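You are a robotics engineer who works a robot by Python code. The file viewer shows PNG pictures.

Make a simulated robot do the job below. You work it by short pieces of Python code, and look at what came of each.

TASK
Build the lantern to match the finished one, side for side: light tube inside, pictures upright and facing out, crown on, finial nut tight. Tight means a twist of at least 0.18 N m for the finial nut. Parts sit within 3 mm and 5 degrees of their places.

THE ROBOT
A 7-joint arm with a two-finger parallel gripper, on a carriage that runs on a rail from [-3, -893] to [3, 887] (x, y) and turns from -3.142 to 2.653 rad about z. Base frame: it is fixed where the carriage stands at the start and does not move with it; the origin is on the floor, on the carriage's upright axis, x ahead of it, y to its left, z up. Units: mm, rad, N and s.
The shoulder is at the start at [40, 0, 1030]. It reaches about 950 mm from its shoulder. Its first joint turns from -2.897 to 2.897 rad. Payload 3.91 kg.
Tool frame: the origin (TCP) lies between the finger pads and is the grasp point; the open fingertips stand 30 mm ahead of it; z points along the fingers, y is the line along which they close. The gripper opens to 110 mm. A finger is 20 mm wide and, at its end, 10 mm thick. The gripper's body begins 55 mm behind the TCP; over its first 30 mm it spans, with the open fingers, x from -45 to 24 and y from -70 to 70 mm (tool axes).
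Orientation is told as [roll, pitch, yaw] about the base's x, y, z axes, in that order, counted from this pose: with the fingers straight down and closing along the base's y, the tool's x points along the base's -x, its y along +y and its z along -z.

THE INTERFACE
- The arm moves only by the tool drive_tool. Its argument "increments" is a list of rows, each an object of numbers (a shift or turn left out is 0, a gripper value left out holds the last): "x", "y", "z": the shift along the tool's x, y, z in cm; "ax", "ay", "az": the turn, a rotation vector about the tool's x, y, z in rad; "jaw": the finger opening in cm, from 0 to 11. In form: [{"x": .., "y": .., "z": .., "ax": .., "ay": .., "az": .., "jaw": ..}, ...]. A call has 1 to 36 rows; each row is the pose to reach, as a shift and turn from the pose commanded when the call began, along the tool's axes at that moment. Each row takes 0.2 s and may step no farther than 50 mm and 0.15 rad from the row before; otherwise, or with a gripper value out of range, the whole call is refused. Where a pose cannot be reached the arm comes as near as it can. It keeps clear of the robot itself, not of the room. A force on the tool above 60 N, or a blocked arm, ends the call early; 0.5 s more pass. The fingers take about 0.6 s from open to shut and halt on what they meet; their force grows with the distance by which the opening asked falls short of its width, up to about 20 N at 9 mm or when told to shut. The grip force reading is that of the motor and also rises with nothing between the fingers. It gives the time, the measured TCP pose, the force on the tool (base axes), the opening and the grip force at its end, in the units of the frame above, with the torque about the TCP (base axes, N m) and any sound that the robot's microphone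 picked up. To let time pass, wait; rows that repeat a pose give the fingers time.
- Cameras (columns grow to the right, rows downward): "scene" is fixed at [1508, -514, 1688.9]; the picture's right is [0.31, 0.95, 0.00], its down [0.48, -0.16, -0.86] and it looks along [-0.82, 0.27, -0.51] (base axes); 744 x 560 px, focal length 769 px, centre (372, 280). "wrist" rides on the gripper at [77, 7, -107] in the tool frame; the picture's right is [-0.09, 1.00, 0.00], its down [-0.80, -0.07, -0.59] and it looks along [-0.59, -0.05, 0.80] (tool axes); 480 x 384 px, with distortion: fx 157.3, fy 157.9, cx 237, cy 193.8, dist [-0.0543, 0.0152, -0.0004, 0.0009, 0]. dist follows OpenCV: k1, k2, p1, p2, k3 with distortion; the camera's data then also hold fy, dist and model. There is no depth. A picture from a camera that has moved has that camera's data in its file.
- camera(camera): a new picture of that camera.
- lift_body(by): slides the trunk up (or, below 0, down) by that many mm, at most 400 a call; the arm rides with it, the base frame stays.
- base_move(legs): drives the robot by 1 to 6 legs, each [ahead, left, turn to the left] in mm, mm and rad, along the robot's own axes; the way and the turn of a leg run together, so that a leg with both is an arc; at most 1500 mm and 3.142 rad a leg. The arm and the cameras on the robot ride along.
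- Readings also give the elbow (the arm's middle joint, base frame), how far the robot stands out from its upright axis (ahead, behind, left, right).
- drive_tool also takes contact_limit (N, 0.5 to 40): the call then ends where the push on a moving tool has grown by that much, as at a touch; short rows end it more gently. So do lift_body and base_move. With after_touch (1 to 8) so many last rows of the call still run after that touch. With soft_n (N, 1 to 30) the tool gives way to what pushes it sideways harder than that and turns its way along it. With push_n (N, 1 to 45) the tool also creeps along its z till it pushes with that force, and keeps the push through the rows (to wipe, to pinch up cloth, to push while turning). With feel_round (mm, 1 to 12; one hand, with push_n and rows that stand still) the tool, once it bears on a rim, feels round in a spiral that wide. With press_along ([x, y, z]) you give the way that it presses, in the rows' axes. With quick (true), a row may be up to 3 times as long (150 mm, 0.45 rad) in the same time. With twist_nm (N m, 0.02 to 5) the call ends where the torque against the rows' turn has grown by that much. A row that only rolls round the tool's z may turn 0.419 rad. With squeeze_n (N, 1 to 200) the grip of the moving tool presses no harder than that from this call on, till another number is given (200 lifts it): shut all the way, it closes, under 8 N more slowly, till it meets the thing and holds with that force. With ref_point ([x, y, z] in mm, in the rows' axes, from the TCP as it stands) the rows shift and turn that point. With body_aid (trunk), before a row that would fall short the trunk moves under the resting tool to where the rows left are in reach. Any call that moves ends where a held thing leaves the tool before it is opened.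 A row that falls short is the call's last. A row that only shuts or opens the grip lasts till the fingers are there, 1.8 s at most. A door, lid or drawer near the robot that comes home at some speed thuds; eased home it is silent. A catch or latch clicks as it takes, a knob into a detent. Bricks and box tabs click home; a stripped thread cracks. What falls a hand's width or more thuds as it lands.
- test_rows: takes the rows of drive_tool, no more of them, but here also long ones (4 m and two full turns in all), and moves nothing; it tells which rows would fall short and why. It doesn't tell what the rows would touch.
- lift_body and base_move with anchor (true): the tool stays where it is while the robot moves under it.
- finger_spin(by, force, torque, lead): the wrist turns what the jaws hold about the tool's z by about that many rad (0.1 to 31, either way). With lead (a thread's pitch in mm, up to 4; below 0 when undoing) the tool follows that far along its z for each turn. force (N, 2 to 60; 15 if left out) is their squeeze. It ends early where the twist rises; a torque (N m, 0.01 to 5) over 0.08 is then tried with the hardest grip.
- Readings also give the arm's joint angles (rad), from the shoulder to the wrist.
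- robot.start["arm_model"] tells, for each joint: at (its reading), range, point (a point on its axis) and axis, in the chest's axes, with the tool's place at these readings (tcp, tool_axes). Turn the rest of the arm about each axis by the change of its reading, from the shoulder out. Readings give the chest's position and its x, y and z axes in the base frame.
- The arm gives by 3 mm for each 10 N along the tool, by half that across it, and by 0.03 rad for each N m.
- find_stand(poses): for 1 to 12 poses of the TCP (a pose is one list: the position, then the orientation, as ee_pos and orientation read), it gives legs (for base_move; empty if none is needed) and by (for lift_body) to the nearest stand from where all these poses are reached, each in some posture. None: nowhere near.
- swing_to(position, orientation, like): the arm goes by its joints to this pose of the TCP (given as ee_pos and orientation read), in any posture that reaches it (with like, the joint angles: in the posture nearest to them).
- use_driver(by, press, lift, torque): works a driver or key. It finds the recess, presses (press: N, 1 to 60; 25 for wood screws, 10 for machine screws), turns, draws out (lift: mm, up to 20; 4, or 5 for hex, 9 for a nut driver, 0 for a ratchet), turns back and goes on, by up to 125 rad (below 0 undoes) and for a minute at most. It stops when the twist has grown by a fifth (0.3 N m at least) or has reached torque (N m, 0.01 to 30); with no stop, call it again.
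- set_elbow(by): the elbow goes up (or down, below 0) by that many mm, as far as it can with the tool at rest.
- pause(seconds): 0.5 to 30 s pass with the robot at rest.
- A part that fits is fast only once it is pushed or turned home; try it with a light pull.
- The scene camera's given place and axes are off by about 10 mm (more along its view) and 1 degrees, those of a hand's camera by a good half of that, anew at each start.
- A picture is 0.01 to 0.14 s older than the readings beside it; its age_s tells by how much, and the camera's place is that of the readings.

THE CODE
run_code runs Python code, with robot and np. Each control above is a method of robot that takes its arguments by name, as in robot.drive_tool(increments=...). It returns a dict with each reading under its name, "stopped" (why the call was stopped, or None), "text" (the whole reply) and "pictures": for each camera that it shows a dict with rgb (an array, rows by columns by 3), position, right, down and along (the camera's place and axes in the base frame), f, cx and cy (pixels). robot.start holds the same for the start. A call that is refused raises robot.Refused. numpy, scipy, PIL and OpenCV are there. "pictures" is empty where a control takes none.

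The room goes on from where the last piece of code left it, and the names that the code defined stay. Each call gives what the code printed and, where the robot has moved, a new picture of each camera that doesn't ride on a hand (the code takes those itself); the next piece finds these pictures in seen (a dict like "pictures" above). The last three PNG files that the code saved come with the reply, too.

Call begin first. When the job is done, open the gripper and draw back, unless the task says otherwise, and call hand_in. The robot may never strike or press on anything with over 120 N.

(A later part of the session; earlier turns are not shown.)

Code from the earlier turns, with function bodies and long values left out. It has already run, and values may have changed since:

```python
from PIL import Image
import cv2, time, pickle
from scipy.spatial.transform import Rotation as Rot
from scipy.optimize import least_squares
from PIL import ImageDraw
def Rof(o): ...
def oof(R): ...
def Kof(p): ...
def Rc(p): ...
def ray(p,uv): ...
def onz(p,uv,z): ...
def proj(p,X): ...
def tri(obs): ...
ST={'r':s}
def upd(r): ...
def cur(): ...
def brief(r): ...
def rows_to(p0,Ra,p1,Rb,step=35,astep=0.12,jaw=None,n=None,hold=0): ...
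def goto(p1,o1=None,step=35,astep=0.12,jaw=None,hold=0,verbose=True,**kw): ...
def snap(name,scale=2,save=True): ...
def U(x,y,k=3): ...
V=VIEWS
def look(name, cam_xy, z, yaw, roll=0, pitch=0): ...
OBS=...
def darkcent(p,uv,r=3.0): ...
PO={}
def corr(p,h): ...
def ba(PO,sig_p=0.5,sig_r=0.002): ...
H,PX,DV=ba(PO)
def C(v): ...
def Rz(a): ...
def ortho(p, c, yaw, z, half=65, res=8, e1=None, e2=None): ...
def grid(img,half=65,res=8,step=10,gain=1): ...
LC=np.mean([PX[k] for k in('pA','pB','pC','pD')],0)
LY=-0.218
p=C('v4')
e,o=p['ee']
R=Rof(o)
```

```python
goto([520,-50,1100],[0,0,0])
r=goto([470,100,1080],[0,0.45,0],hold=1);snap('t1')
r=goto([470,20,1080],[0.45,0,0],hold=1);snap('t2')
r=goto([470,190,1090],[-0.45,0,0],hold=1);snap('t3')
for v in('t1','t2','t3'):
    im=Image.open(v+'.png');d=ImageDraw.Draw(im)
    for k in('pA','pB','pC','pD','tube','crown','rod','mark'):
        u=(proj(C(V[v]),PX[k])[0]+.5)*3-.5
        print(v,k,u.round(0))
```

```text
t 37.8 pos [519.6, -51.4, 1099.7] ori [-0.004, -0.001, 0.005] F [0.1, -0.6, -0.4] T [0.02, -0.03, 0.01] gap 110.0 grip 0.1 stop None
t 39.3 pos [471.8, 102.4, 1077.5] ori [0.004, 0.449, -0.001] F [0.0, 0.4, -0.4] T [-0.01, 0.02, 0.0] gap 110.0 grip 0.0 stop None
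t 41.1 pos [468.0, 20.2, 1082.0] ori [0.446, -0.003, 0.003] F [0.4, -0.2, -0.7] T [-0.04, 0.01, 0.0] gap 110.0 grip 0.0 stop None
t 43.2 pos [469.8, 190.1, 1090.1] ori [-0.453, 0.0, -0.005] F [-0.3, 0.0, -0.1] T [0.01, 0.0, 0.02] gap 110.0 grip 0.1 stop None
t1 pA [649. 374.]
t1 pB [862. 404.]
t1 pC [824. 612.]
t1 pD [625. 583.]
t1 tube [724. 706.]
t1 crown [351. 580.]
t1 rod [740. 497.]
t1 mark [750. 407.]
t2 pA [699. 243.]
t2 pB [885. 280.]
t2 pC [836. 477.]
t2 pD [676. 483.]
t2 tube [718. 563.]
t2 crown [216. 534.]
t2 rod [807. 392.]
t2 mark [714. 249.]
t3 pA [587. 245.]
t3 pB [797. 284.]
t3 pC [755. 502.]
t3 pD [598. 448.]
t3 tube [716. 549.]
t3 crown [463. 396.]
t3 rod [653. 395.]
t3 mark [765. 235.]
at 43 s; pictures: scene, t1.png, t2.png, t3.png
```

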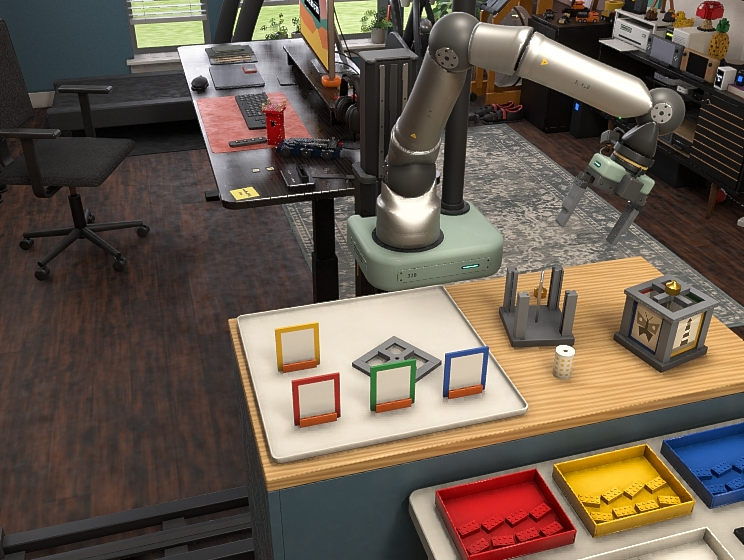

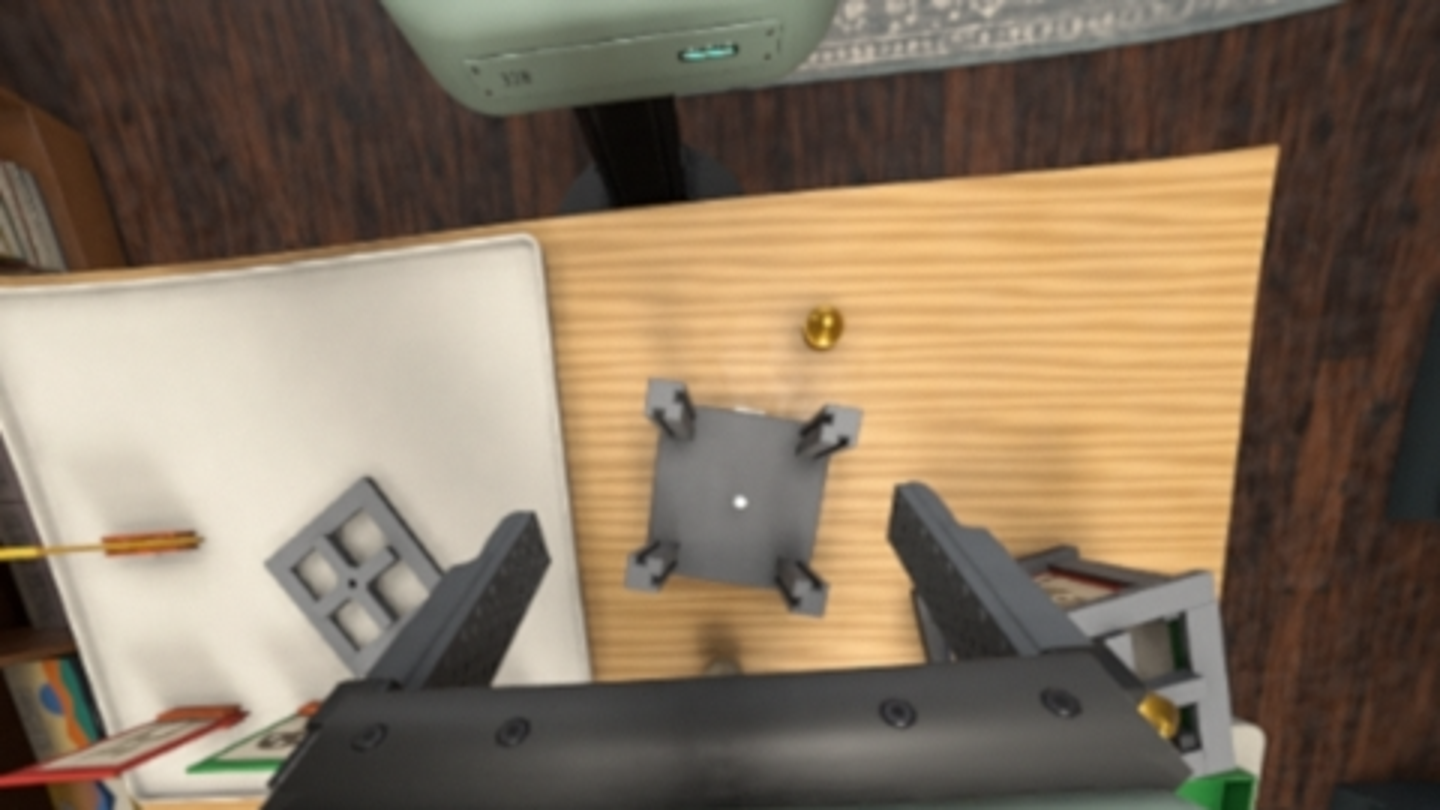

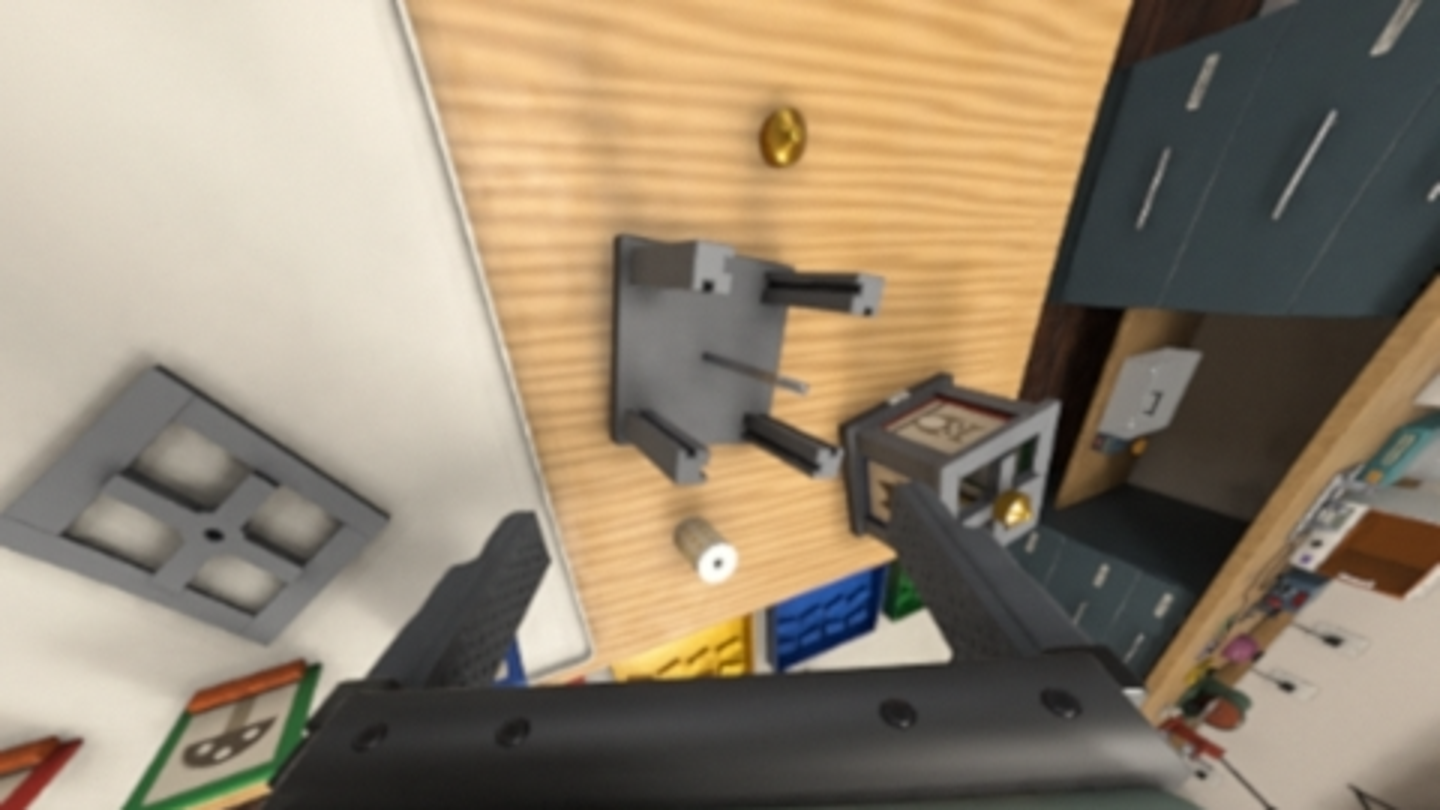

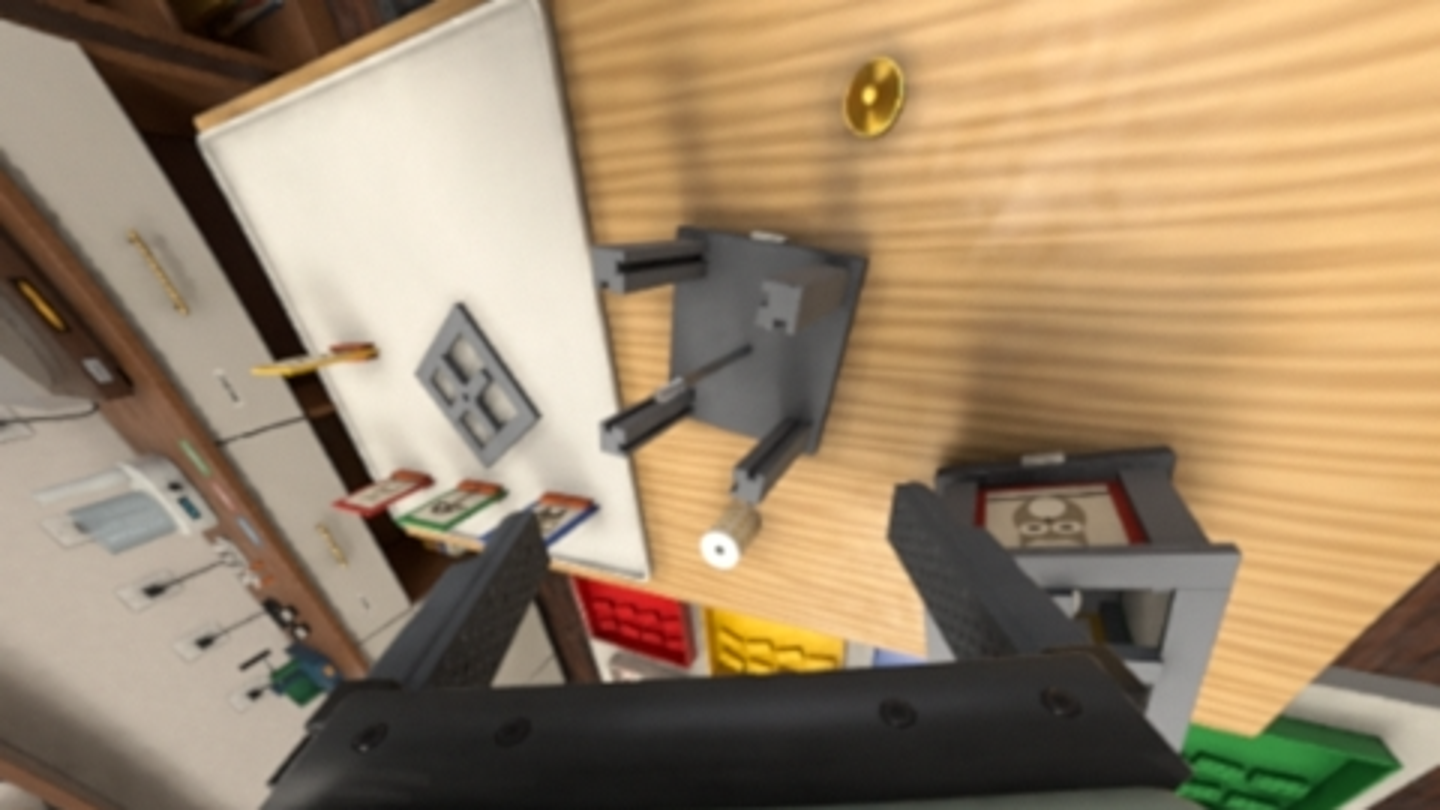

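```python
OBS2={
'pA':dict(t1=(649,378),t2=(696,240)),
'pB':dict(t1=(863,408),t2=(884,277),t3=(802,286)),
'pC':dict(t1=(823,617),t2=(835,477),t3=(758,503)),
'pD':dict(t1=(624,587),t2=(675,483),t3=(601,450)),
'tube':dict(t2=(718,563),t3=(719,550)),
'crown':dict(t1=(352,583),t2=(213,535)),
'rod':dict(t1=(740,502)),
'mark':dict(t1=(749,411),t3=(768,237)),
'f2':dict(t3=(1239,549),t2=(1060,401),t1=(1213,572)),
'tc':dict(t1=(1279,145)),
}
for k,d in OBS2.items():
    for v,uv in d.items():
        u=U(*uv)
        if k in('tube','crown'):
            u2=darkcent(V[v],u,3.3)
            if np.linalg.norm(u2-u)<1: u=u2
        PO[(k,v)]=u
H,PX,DV=ba(PO)
p=C('v4'); e,o=p['ee']; R=Rof(o)
for sx in(-10,10):
  for sy in(-55,55):
    print(sx,sy,(proj(p,e+R@np.array([sx,sy,30]))[0]+.5)*3-.5)
```

```text
h [ 0.006  0.002 -0.004 -0.756  0.243  6.527] sd [0.002 0.001 0.001 0.35  0.819 1.123]
crown [ 490.699 -173.073  878.366] {'v1': (0.1, 0.0), 'v2': (0.2, -0.3), 'v3': (-0.4, 0.2), 'v4': (0.2, 0.3), 'v12': (0.3, 0.1), 'v13': (0.2, -0.4), 'v14': (-0.7, 0.3), 'v15': (-0.1, 0.0), 't1': (0.1, -0.2), 't2': (-0.2, 0.2)}
f1 [528.245 237.973 969.876] {'v10': (0.7, 0.5), 'v11': (-0.7, 1.4), 'v4': (0.1, 1.0), 'v6': (0.7, 1.3), 'v7': (-1.3, -0.8), 'v8': (0.1, -0.8)}
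f2 [503.45  345.99  971.982] {'v10': (0.2, 0.4), 'v11': (0.2, 0.7), 'v4': (-0.1, 0.1), 'v6': (-0.0, -0.3), 'v9': (-0.2, 0.8), 't3': (0.6, 0.1), 't2': (-1.4, 0.5), 't1': (-0.4, -0.9)}
f3 [635.505 261.954 973.888] {'v10': (-0.0, 1.0), 'v11': (-0.2, 0.3), 'v6': (1.3, -0.3), 'v7': (0.8, -0.9)}
fb1 [527.97  236.859 864.872] {'v7': (-0.4, -0.5), 'v8': (0.2, -0.6), 'v4': (0.3, 0.2), 'v6': (-0.1, -0.1), 'v5': (-0.5, -0.3), 'v3': (-0.7, -0.6)}
mark [395.766 127.12  872.178] {'v1': (0.6, -0.6), 'v2': (-0.1, -0.3), 'v3': (-0.2, 0.2), 'v4': (-0.0, 0.1), 'v5': (-0.6, -0.6), 'v7': (0.3, -0.3), 'v11': (-0.5, 0.6), 't1': (0.3, -0.2), 't3': (-0.0, -0.6)}
pA [392.202  75.061 966.568] {'v4': (0.1, 0.7), 'v5': (0.5, -1.3), 'v6': (0.2, 0.7), 'v7': (0.0, -0.5), 't1': (0.0, -0.2), 't2': (-0.6, 1.1)}
pB [414.247 175.716 965.806] {'v4': (-0.2, 0.4), 'v5': (0.0, -0.3), 'v6': (0.2, 0.4), 'v7': (-0.5, -0.6), 'v8': (0.5, -0.8), 't1': (-0.2, -0.1), 't2': (-0.9, 1.0), 't3': (-0.0, -0.8)}
pC [514.623 153.272 966.095] {'v4': (0.0, 0.4), 'v5': (-0.3, -0.5), 'v6': (0.7, -0.2), 'v7': (0.2, -1.0), 'v8': (0.7, -0.1), 'v11': (-0.2, 0.4), 't1': (0.1, -0.6), 't2': (-0.7, 0.2), 't3': (0.1, -0.2)}
pD [492.222  52.746 965.609] {'v4': (0.1, 0.3), 'v5': (-0.3, -1.4), 'v6': (0.6, 0.5), 'v7': (0.2, -0.1), 'v8': (-0.1, -0.1), 't1': (0.5, -0.4), 't2': (-0.6, 0.4), 't3': (-0.2, -0.7)}
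rod [453.569 114.029 988.723] {'v4': (0.2, 0.3), 'v5': (0.1, -0.6), 'v6': (0.4, -0.4), 'v7': (-0.1, -0.5), 't1': (0.1, -0.3)}
tc [259.307 469.251 858.984] {'v3': (-0.2, 0.1), 'v9': (0.1, 0.7), 't1': (-0.6, -0.1)}
tc2 [692.533 468.045 862.457] {'v9': (-0.0, 0.8), 'v11': (0.1, 0.1)}
tube [589.036  96.392 909.096] {'v1': (0.5, 0.0), 'v2': (-0.1, -0.1), 'v3': (-0.2, 0.1), 'v4': (0.1, 0.3), 'v5': (-0.4, -1.1), 'v7': (0.2, -0.4), 'v8': (0.4, -0.2), 'v10': (0.3, -0.1), 'v11': (-0.1, 0.5), 'v12': (0.0, 0.3), 'v13': (0.5, -0.7), 'v15': (0.2, 0.0), 't2': (-0.5, 0.2), 't3': (-0.1, -0.3)}
t1 [ 0.001 -0.001 -0.001  0.291 -0.437  0.538]
t2 [-0.001 -0.003 -0.    -0.207  0.092  1.045]
t3 [ 0.001 -0.     0.001 -0.121 -0.049 -0.625]
v1 [-0.     0.002 -0.    -0.112  0.052 -0.293]
v10 [-0.001  0.     0.002  0.105  0.121  0.173]
v11 [-0.001 -0.    -0.001 -0.146  0.603 -0.138]
v12 [-0.    -0.     0.001  0.295  0.016  0.207]
v13 [ 0.001  0.001 -0.002  0.134 -0.111 -0.036]
v14 [-0.001 -0.001 -0.    -0.212  0.025  0.194]
v15 [-0.     0.    -0.    -0.072  0.092 -0.166]
v2 [ 0.001  0.     0.001 -0.005 -0.192  0.235]
v3 [-0.    -0.001 -0.001 -0.054  0.169 -0.169]
v4 [-0.001  0.    -0.     0.052  0.247  0.075]
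v5 [ 0.002 -0.001  0.001  0.039 -0.162 -0.636]
v6 [-0.     0.     0.002  0.154 -0.129  0.266]
v7 [ 0.     0.002 -0.002 -0.15  -0.518 -0.076]
v8 [ 0.001  0.001  0.     0.091 -0.204 -0.289]
v9 [-0.002 -0.     0.    -0.042  0.456 -0.012]
-10 -55 [554.831 561.187]
-10 55 [883.252 538.113]
10 -55 [537.498 508.339]
10 55 [891.514 481.368]
at 43 s; pictures: none, as the robot has not moved
```

```python
goto([400,230,1090],[0,0,0])
goto([385,250,1020],[0,0,0],hold=1);snap('n1')
r=goto([360,290,930],[0,0,0],jaw=0,hold=4);snap('n2')
r=goto([360,290,880],[0,0,0],step=3,contact_limit=3)
print(r['text'])
r=upd(robot.pause(seconds=0.5));brief(r)
snap('n3')
goto([360,290,950],[0,0,0])
```

```text
t 44.5 pos [400.5, 230.3, 1092.9] ori [0.003, 0.003, 0.007] F [0.6, 0.8, 0.1] T [-0.03, 0.0, 0.03] gap 110.0 grip 0.0 stop None
t 45.6 pos [384.1, 247.8, 1017.9] ori [0.007, 0.005, -0.003] F [-0.4, 0.3, 1.3] T [0.01, 0.0, 0.01] gap 110.0 grip 0.1 stop None
t 47.1 pos [359.6, 290.5, 931.3] ori [0.001, 0.001, -0.004] F [0.2, -0.1, 0.2] T [0.02, 0.02, -0.02] gap 0.0 grip 16.0 stop None
t 50.9 pos [360.2, 291.7, 890.1] ori [-0.004, -0.004, 0.002] F [0.3, -0.5, 0.9] T [-0.03, -0.01, 0.0] gap 0.0 grip 15.6 stop stopped in row 16: the force on the tool changed by as much as was asked; the commanded pose now lies on the row's line, as far along as the tool got
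t: 50.9
ee_pos: [360.2, 291.7, 890.1]
orientation: [-0.004, -0.004, 0.002]
force: [0.3, -0.5, 0.9]
wrist_torque: [-0.03, -0.01, 0.0]
finger_gap: 0.0
grip_force: 15.6
joint angles: [-0.035, 0.579, 0.862, 2.087, -0.653, 0.764, 1.311]
elbow: [267.4, 38.4, 1336.0]
joints allow a turn about the tool's z of: [3.316, -4.712]
trunk travel left (down, up): [-475.0, 115.0]
robot x, y, heading: [1.7, 2.2, -0.001]
stands out: [408.0, 209.0, 1098.0, 1103.0]
chest position: [-0.9, -0.6, 1028.2]
chest axes: [[1.0, 0.0, 0.0], [0.0, 1.0, 0.0], [0.0, 0.0, 1.0]]
stopped in row 16: the force on the tool changed by as much as was asked; the commanded pose now lies on the row's line, as far along as the tool got
t 51.4 pos [360.1, 291.8, 890.1] ori [-0.004, -0.004, 0.002] F [-0.4, -0.7, -0.6] T [0.01, 0.01, -0.03] gap 0.0 grip 16.1 stop None
t 52.3 pos [361.3, 288.4, 950.3] ori [0.002, 0.001, 0.003] F [0.4, -0.4, -0.2] T [0.03, 0.02, 0.02] gap 0.0 grip 15.7 stop None
at 52 s; pictures: scene, n1.png, n2.png, n3.png
```

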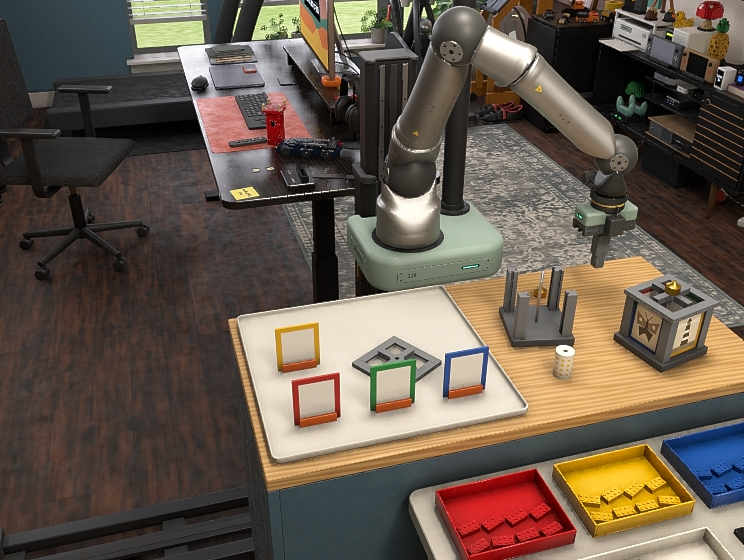

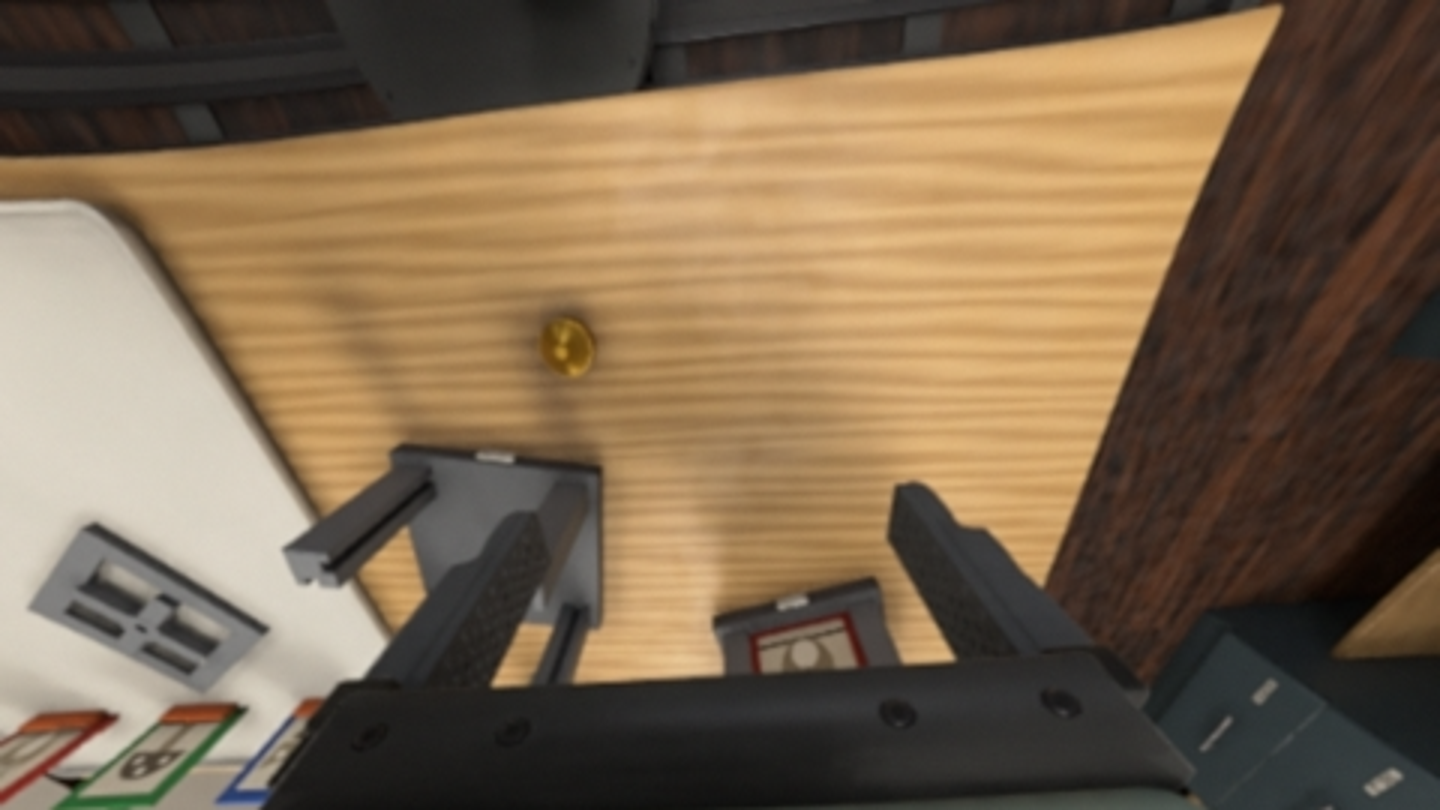

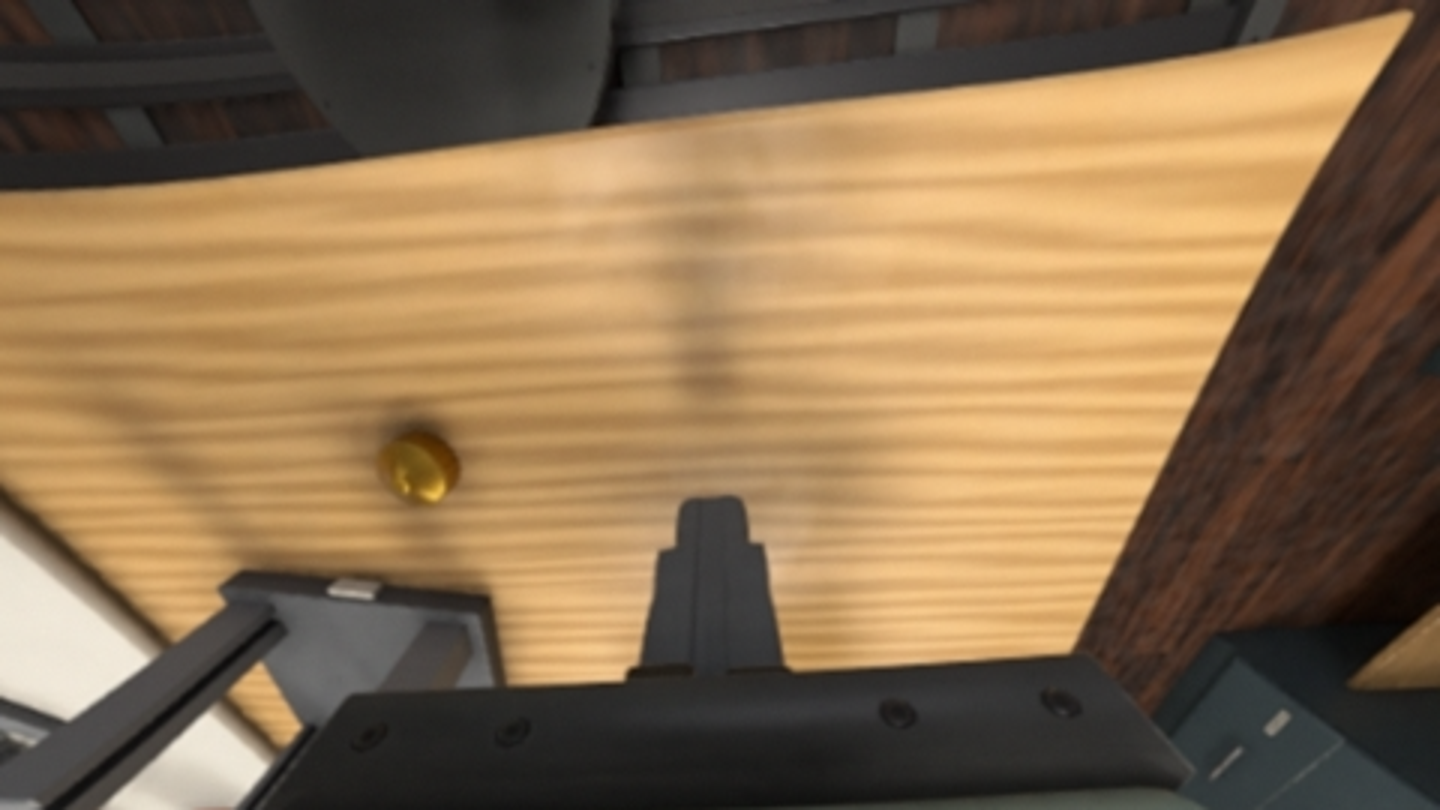

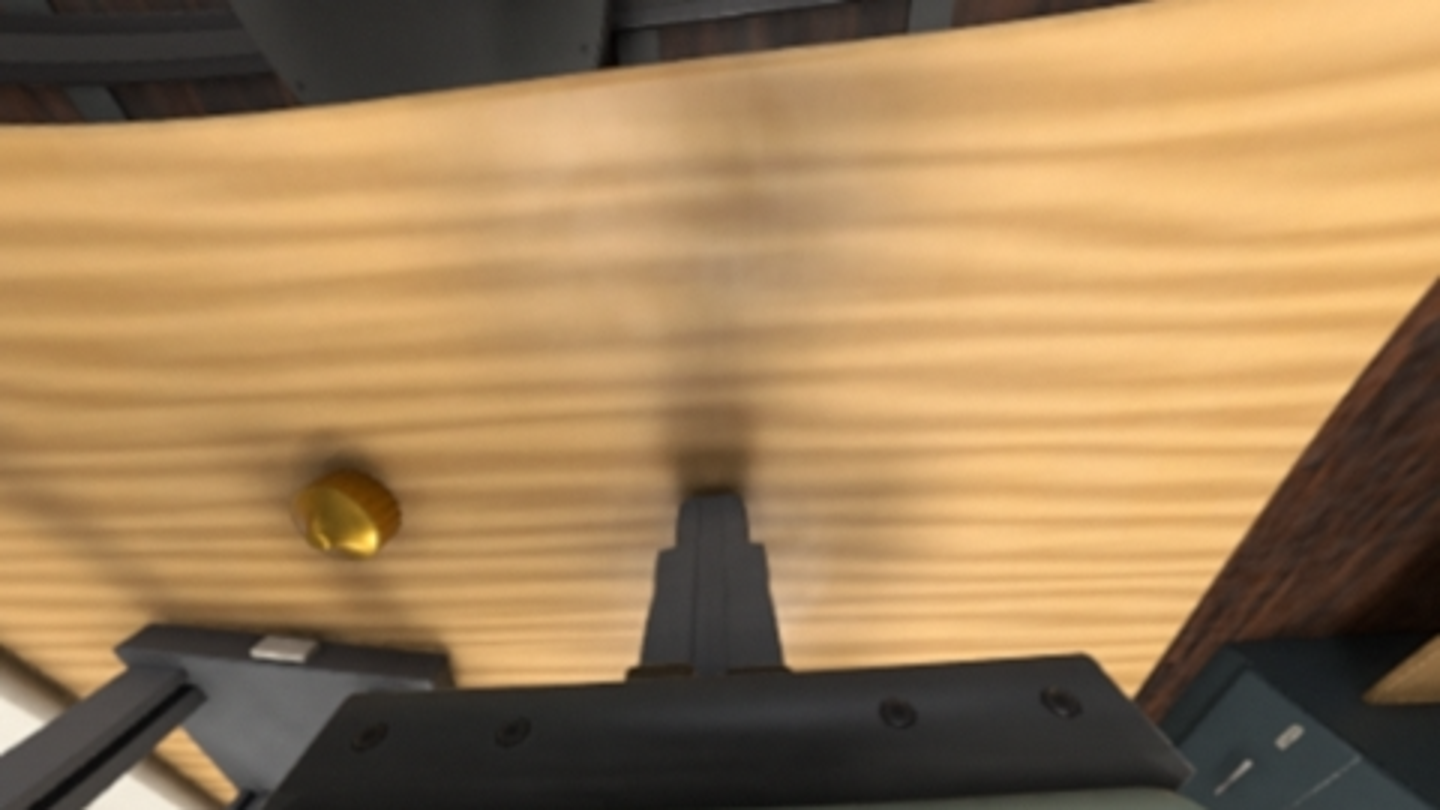

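```python
def err_to(p1,Rb):
    p0,Ra=cur()
    return np.array(p1)-p0, Rot.from_matrix(Rb@Ra.T).as_rotvec()
def fine(p1,o1,tol=0.35,atol=0.003,n=4,verbose=True,**kw):
    Rb=Rof(o1) if np.ndim(o1)==1 else o1
    for i in range(n):
        e,a=err_to(p1,Rb)
        if np.abs(e).max()<tol and np.abs(a).max()<atol: break
        r=goto(p1,Rb,hold=1,verbose=False,**kw)
        if verbose: print('  fine',i,*err_to(p1,Rb))
        if r['stopped']: print(r['stopped']);break
    if verbose: brief(ST['r'])
goto([360,290,1060],[0,0,0])
goto([589,96.4,1060],[0,0,LY],jaw=50)
goto([600,96.4,1000],[0,0,LY])
fine([600,96.4,1000],[0,0,LY]);snap('u1')
p=C(V['u1'])
u=darkcent(p,proj(p,PX['tube'])[0],4.5);print(u,proj(p,PX['tube'])[0],onz(p,u,908))
grid(ortho(p,PX['tube'],0,908,30,16),30,16,5).save('a.png')
```

```text
t 53.5 pos [359.6, 292.3, 1061.5] ori [0.002, 0.001, 0.003] F [0.1, 0.2, -0.2] T [-0.01, -0.04, -0.03] gap 0.0 grip 15.4 stop None
t 55.7 pos [586.2, 91.0, 1059.9] ori [-0.001, -0.004, -0.223] F [-0.1, -0.4, 0.9] T [-0.02, 0.0, 0.02] gap 50.6 grip 0.1 stop None
t 56.5 pos [601.5, 98.2, 999.8] ori [-0.003, 0.001, -0.216] F [0.3, -0.3, -0.3] T [-0.01, -0.01, 0.0] gap 50.6 grip 0.1 stop None
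  fine 0 [-1.7 -1.1  1.6] [ 0.002 -0.001 -0.002]
  fine 1 [ 0.5  1.2 -0.2] [ 0.002 -0.001 -0.002]
  fine 2 [ 1.3  0.3 -0.6] [-0.007 -0.     0.007]
  fine 3 [-1.5  0.2  0.3] [ 0.003  0.005 -0.001]
t 58.7 pos [601.5, 96.2, 999.7] ori [-0.002, -0.006, -0.217] F [-0.3, -0.5, 0.5] T [-0.01, -0.02, -0.01] gap 50.6 grip 0.0 stop None
[233.515 141.928] [233.31  142.187] [589.144  96.597 908.   ]
at 59 s; pictures: scene, u1.png, a.png
```

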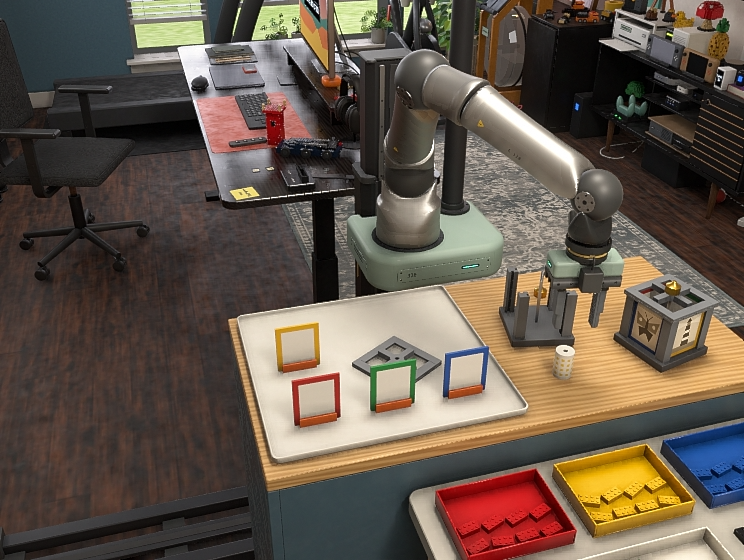

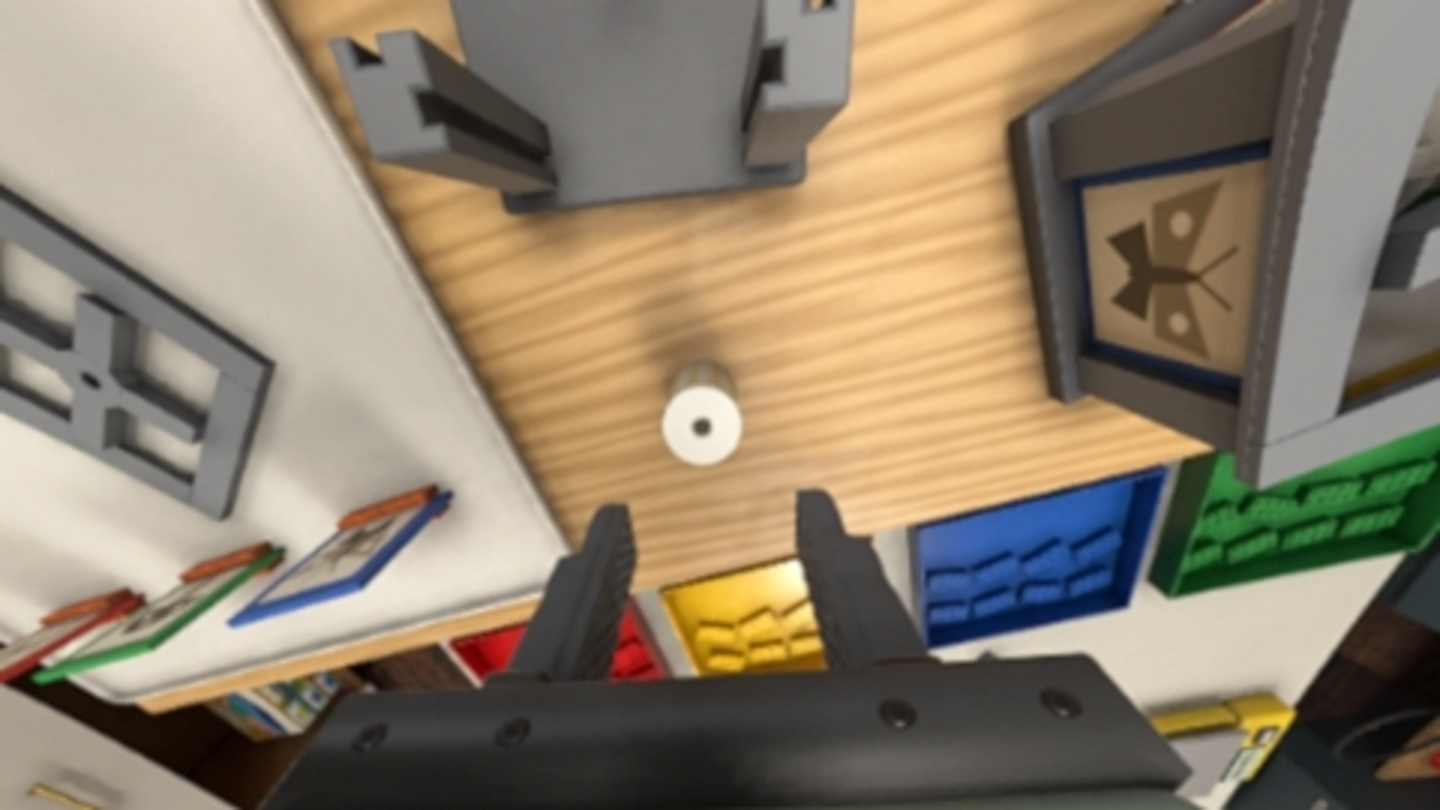

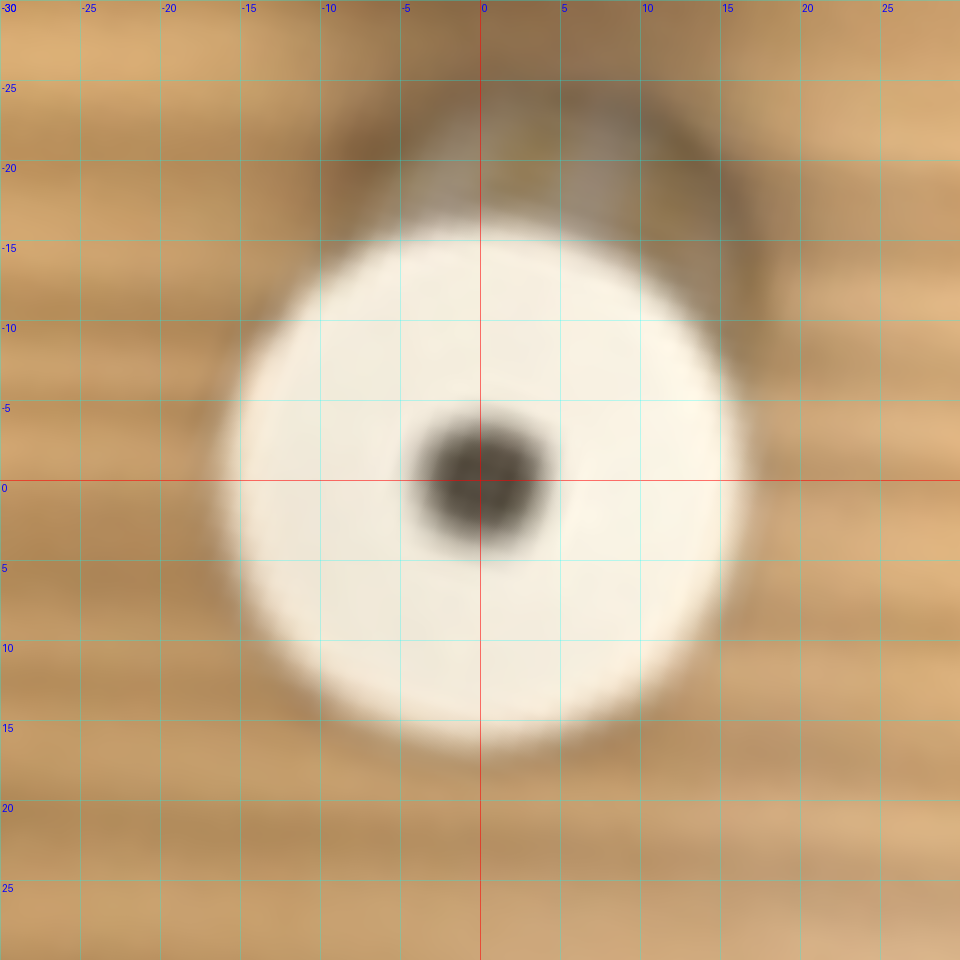

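```python
p0,Ra=cur()
cp=p0.copy()
rng=np.random.default_rng(0)
res=[]
prev=np.zeros(3)
for i in range(10):
    tgt=rng.uniform(-3,3,3)
    d=tgt-prev;prev=tgt
    r=upd(robot.drive_tool(increments=[dict(x=d[0]/10,y=d[1]/10,z=d[2]/10)]*2))
    p=snap('tmp',save=False); pc=C(p)
    u=darkcent(p,proj(pc,[589.1,96.5,908])[0],4.5)
    cpos=p0+Ra@tgt
    q=dict(C(V['u1']));q['position']=q['position']+Ra@tgt
    a=onz(pc,u,908)[:2]; b=onz(q,u,908)[:2]
    res.append(np.r_[a,b,np.array(r['ee_pos'])-cpos,r['orientation']])
res=np.array(res);print(res);print(res.std(0));print(res.mean(0))
```

```text
[[589.119  97.789 589.529  96.82   -0.985   0.863  -0.452  -0.002  -0.006  -0.217]
 [588.799  96.696 588.531  96.357  -0.551   0.997   0.063  -0.004  -0.006  -0.217]
 [587.853  95.967 588.296  96.428   0.627   1.118  -0.432  -0.002  -0.006  -0.217]
 [589.808  96.431 588.794  96.685  -0.643   0.878  -0.364  -0.004  -0.006  -0.217]
 [589.398  96.615 588.032  96.348   0.389   1.076   0.985  -0.002  -0.006  -0.217]
 [589.184  95.428 589.126  96.669   0.229   2.392  -1.159  -0.004  -0.006  -0.217]
 [589.385  95.537 589.537  96.313  -1.258   1.803  -2.438  -0.002  -0.006  -0.217]
 [589.815  95.812 590.371  96.862  -2.127   1.688   0.172  -0.002  -0.006  -0.217]
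 [589.057  95.604 588.879  96.379  -0.39    2.142   0.086  -0.002  -0.006  -0.217]
 [590.309  97.717 589.093  96.675  -1.927   1.395  -0.278  -0.002  -0.006  -0.217]]
[0.633 0.815 0.647 0.199 0.886 0.517 0.863 0.001 0.    0.   ]
[589.273  96.36  589.019  96.554  -0.664   1.435  -0.382  -0.003  -0.006  -0.217]
at 65 s; pictures: scene
```

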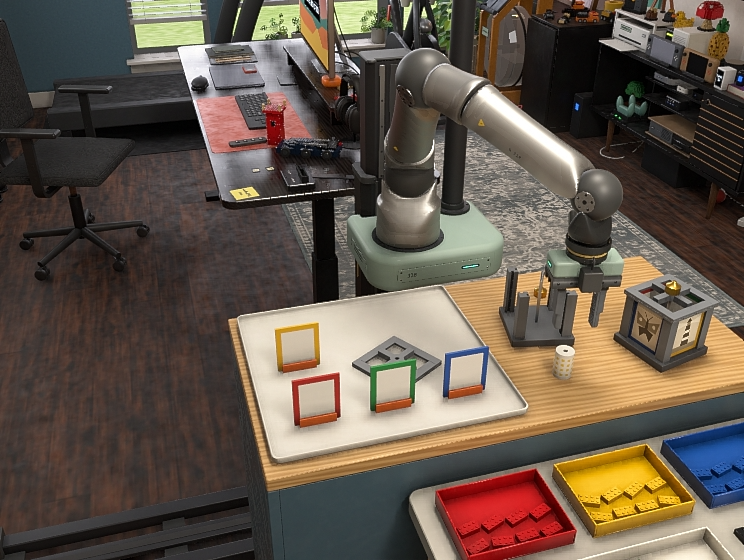

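```python
EST={'p':np.array(ST['r']['ee_pos'],float),'R':Rof(ST['r']['orientation'])}
def cur(): return EST['p'].copy(),EST['R'].copy()
def meas(): 
    r=ST['r']; return np.array(r['ee_pos'],float),Rof(r['orientation'])
def sync():
    EST['p'],EST['R']=meas()
def after(r,p1,Rb,gain=0.35):
    pm,Rm=meas()
    if r['stopped'] or np.linalg.norm(pm-p1)>8: sync()
    else:
        g=gain if np.linalg.norm(pm-p1)<2.5 else 0.7
        EST['p']=np.array(p1,float)+g*(pm-p1)
        EST['R']=Rot.from_rotvec(gain*Rot.from_matrix(Rm@Rb.T).as_rotvec()).as_matrix()@Rb
def goto(p1,o1=None,step=35,astep=0.12,jaw=None,hold=0,verbose=True,gain=0.35,**kw):
    p0,Ra=cur()
    Rb=Ra if o1 is None else (Rof(o1) if np.ndim(o1)==1 else o1)
    rows=rows_to(p0,Ra,p1,Rb,step,astep,jaw,hold=hold)
    assert len(rows)<=36,len(rows)
    r=upd(robot.drive_tool(increments=rows,**kw))
    after(r,np.array(p1,float),Rb,gain)
    if verbose: brief(r)
    extra(r)
    return r
def extra(r):
    for l in r['text'].split('\n'):
        if any(w in l.lower() for w in('sound','heard','click','thud','micro','left the','slip')): print('   !!',l)
def jaw(mm,n=4,**kw):
    r=upd(robot.drive_tool(increments=[dict(jaw=mm/10)]*n,**kw)); brief(r); extra(r); return r
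def Ftool(r=None):
    r=r or ST['r']; R=Rof(r['orientation']); return R.T@np.array(r['force']),R.T@np.array(r['wrist_torque'])
def intool(p,X):
    # world point -> tool frame, using only the fixed camera mount
    Xc=Rc(p).T@(np.array(X)-p['position']); return CT_R@Xc+CT_p
# camera mount in tool frame (mean over views)
ps=[];Rs=[]
for v,p in V.items():
    e,o=p['ee'];R=Rof(o);q=corr(p,H);ps.append(R.T@(q['position']-e));Rs.append(R.T@Rc(q))
CT_p=np.mean(ps,0);CT_R=Rot.from_matrix(np.array(Rs)).mean().as_matrix()
print(CT_p,np.std(ps,0),CT_R,np.std([Rot.from_matrix(CT_R.T@x).as_rotvec() for x in Rs],0))
def toolcam(p):
    q=dict(p);q['position']=CT_p.copy();q['right'],q['down'],q['along']=CT_R.T;return q
TB=np.array([589.1,96.5])
goto([*TB,960],[0,0,LY],step=15)
goto([*TB,924],[0,0,LY],step=6,contact_limit=4)
goto([*TB,924],[0,0,LY],hold=1)
p=snap('u2');q=toolcam(p)
u=darkcent(p,proj(q,[0,0,16])[0],6);print(u,onz(q,u,16))
```

```text
[  73.349    6.393 -102.545] [1.092 1.069 0.845] [[-0.084 -0.805 -0.588]
 [ 0.996 -0.067 -0.051]
 [ 0.001 -0.59   0.807]] [0.002 0.001 0.001]
t 65.6 pos [589.3, 95.4, 959.4] ori [-0.002, 0.002, -0.217] F [-0.1, -0.9, 0.5] T [-0.01, -0.02, 0.0] gap 50.6 grip 0.0 stop None
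t 67.4 pos [590.7, 97.7, 925.0] ori [-0.002, 0.004, -0.219] F [0.3, 0.5, -0.1] T [0.0, 0.02, 0.01] gap 50.6 grip 0.1 stop None
t 68.1 pos [590.3, 97.0, 923.4] ori [-0.002, 0.002, -0.219] F [0.0, -1.0, 0.2] T [0.01, 0.01, 0.02] gap 50.6 grip 0.0 stop None
[241.622 183.218] [-1.704  4.01  16.   ]
at 68 s; pictures: scene, u2.png
```

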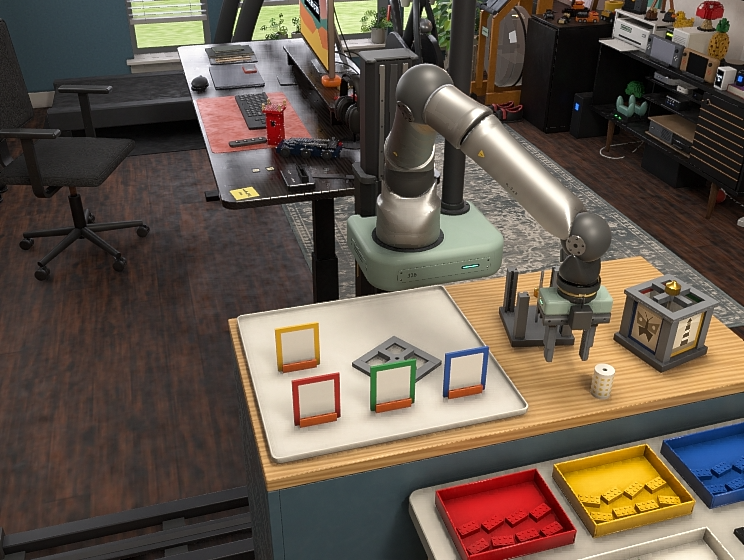

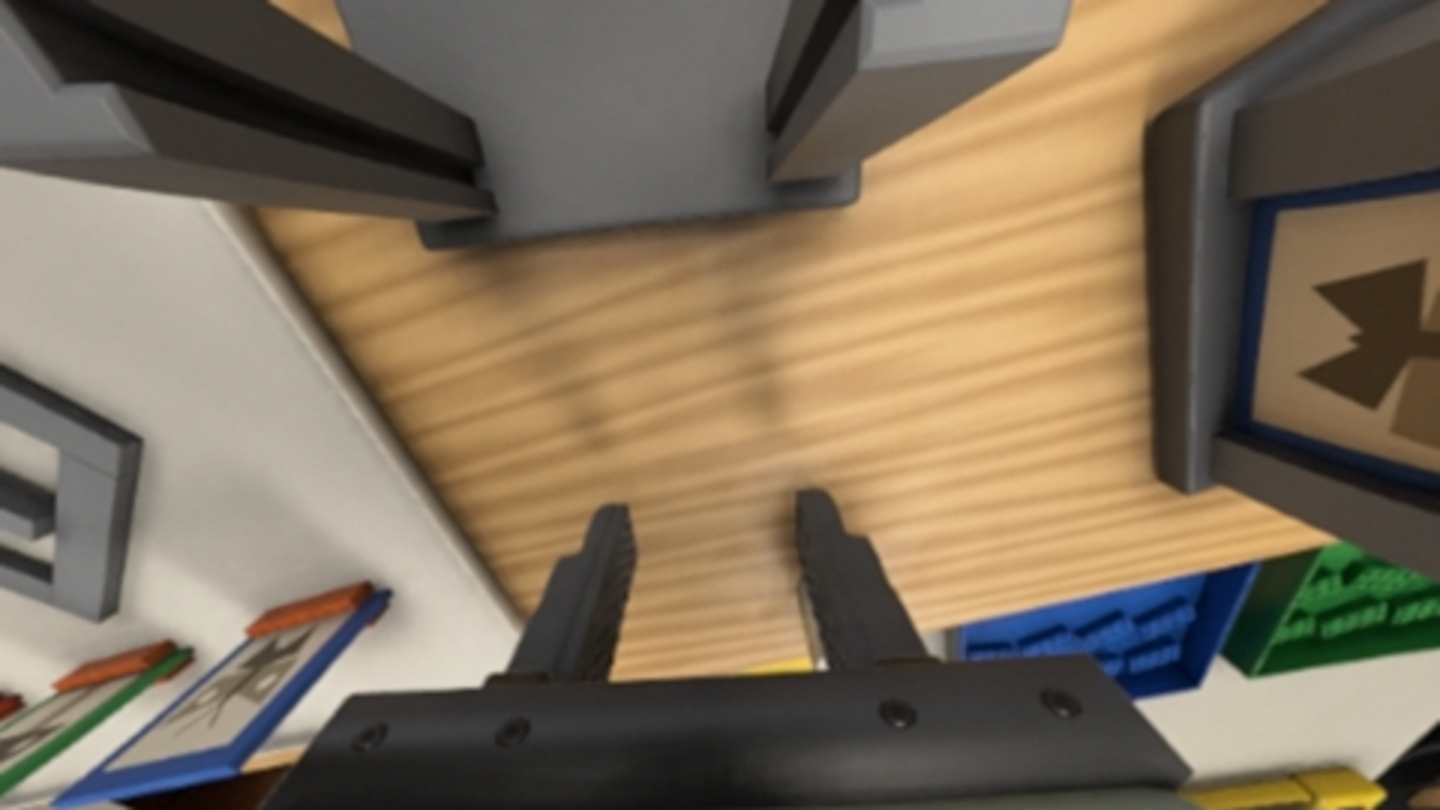

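```python
goto([*TB,1000],[0,0,LY],step=15)
goto([630,110,1000],[0,0,LY],step=15,hold=2)
p=snap('u3')
sc=robot.camera(camera='scene')['pictures']['scene']
Image.fromarray(sc['rgb']).crop((480,240,744,420)).resize((1320,900),Image.LANCZOS).save('a.png')
```

```text
t 69.7 pos [589.9, 96.5, 1001.8] ori [-0.002, 0.002, -0.217] F [-0.3, -0.1, 0.0] T [0.0, -0.02, -0.01] gap 50.6 grip 0.2 stop None
t 71.2 pos [630.7, 110.1, 998.9] ori [0.002, -0.001, -0.219] F [0.5, 0.3, 0.5] T [-0.02, -0.01, 0.01] gap 50.6 grip 0.1 stop None
at 71 s; pictures: scene, u3.png, a.png
```

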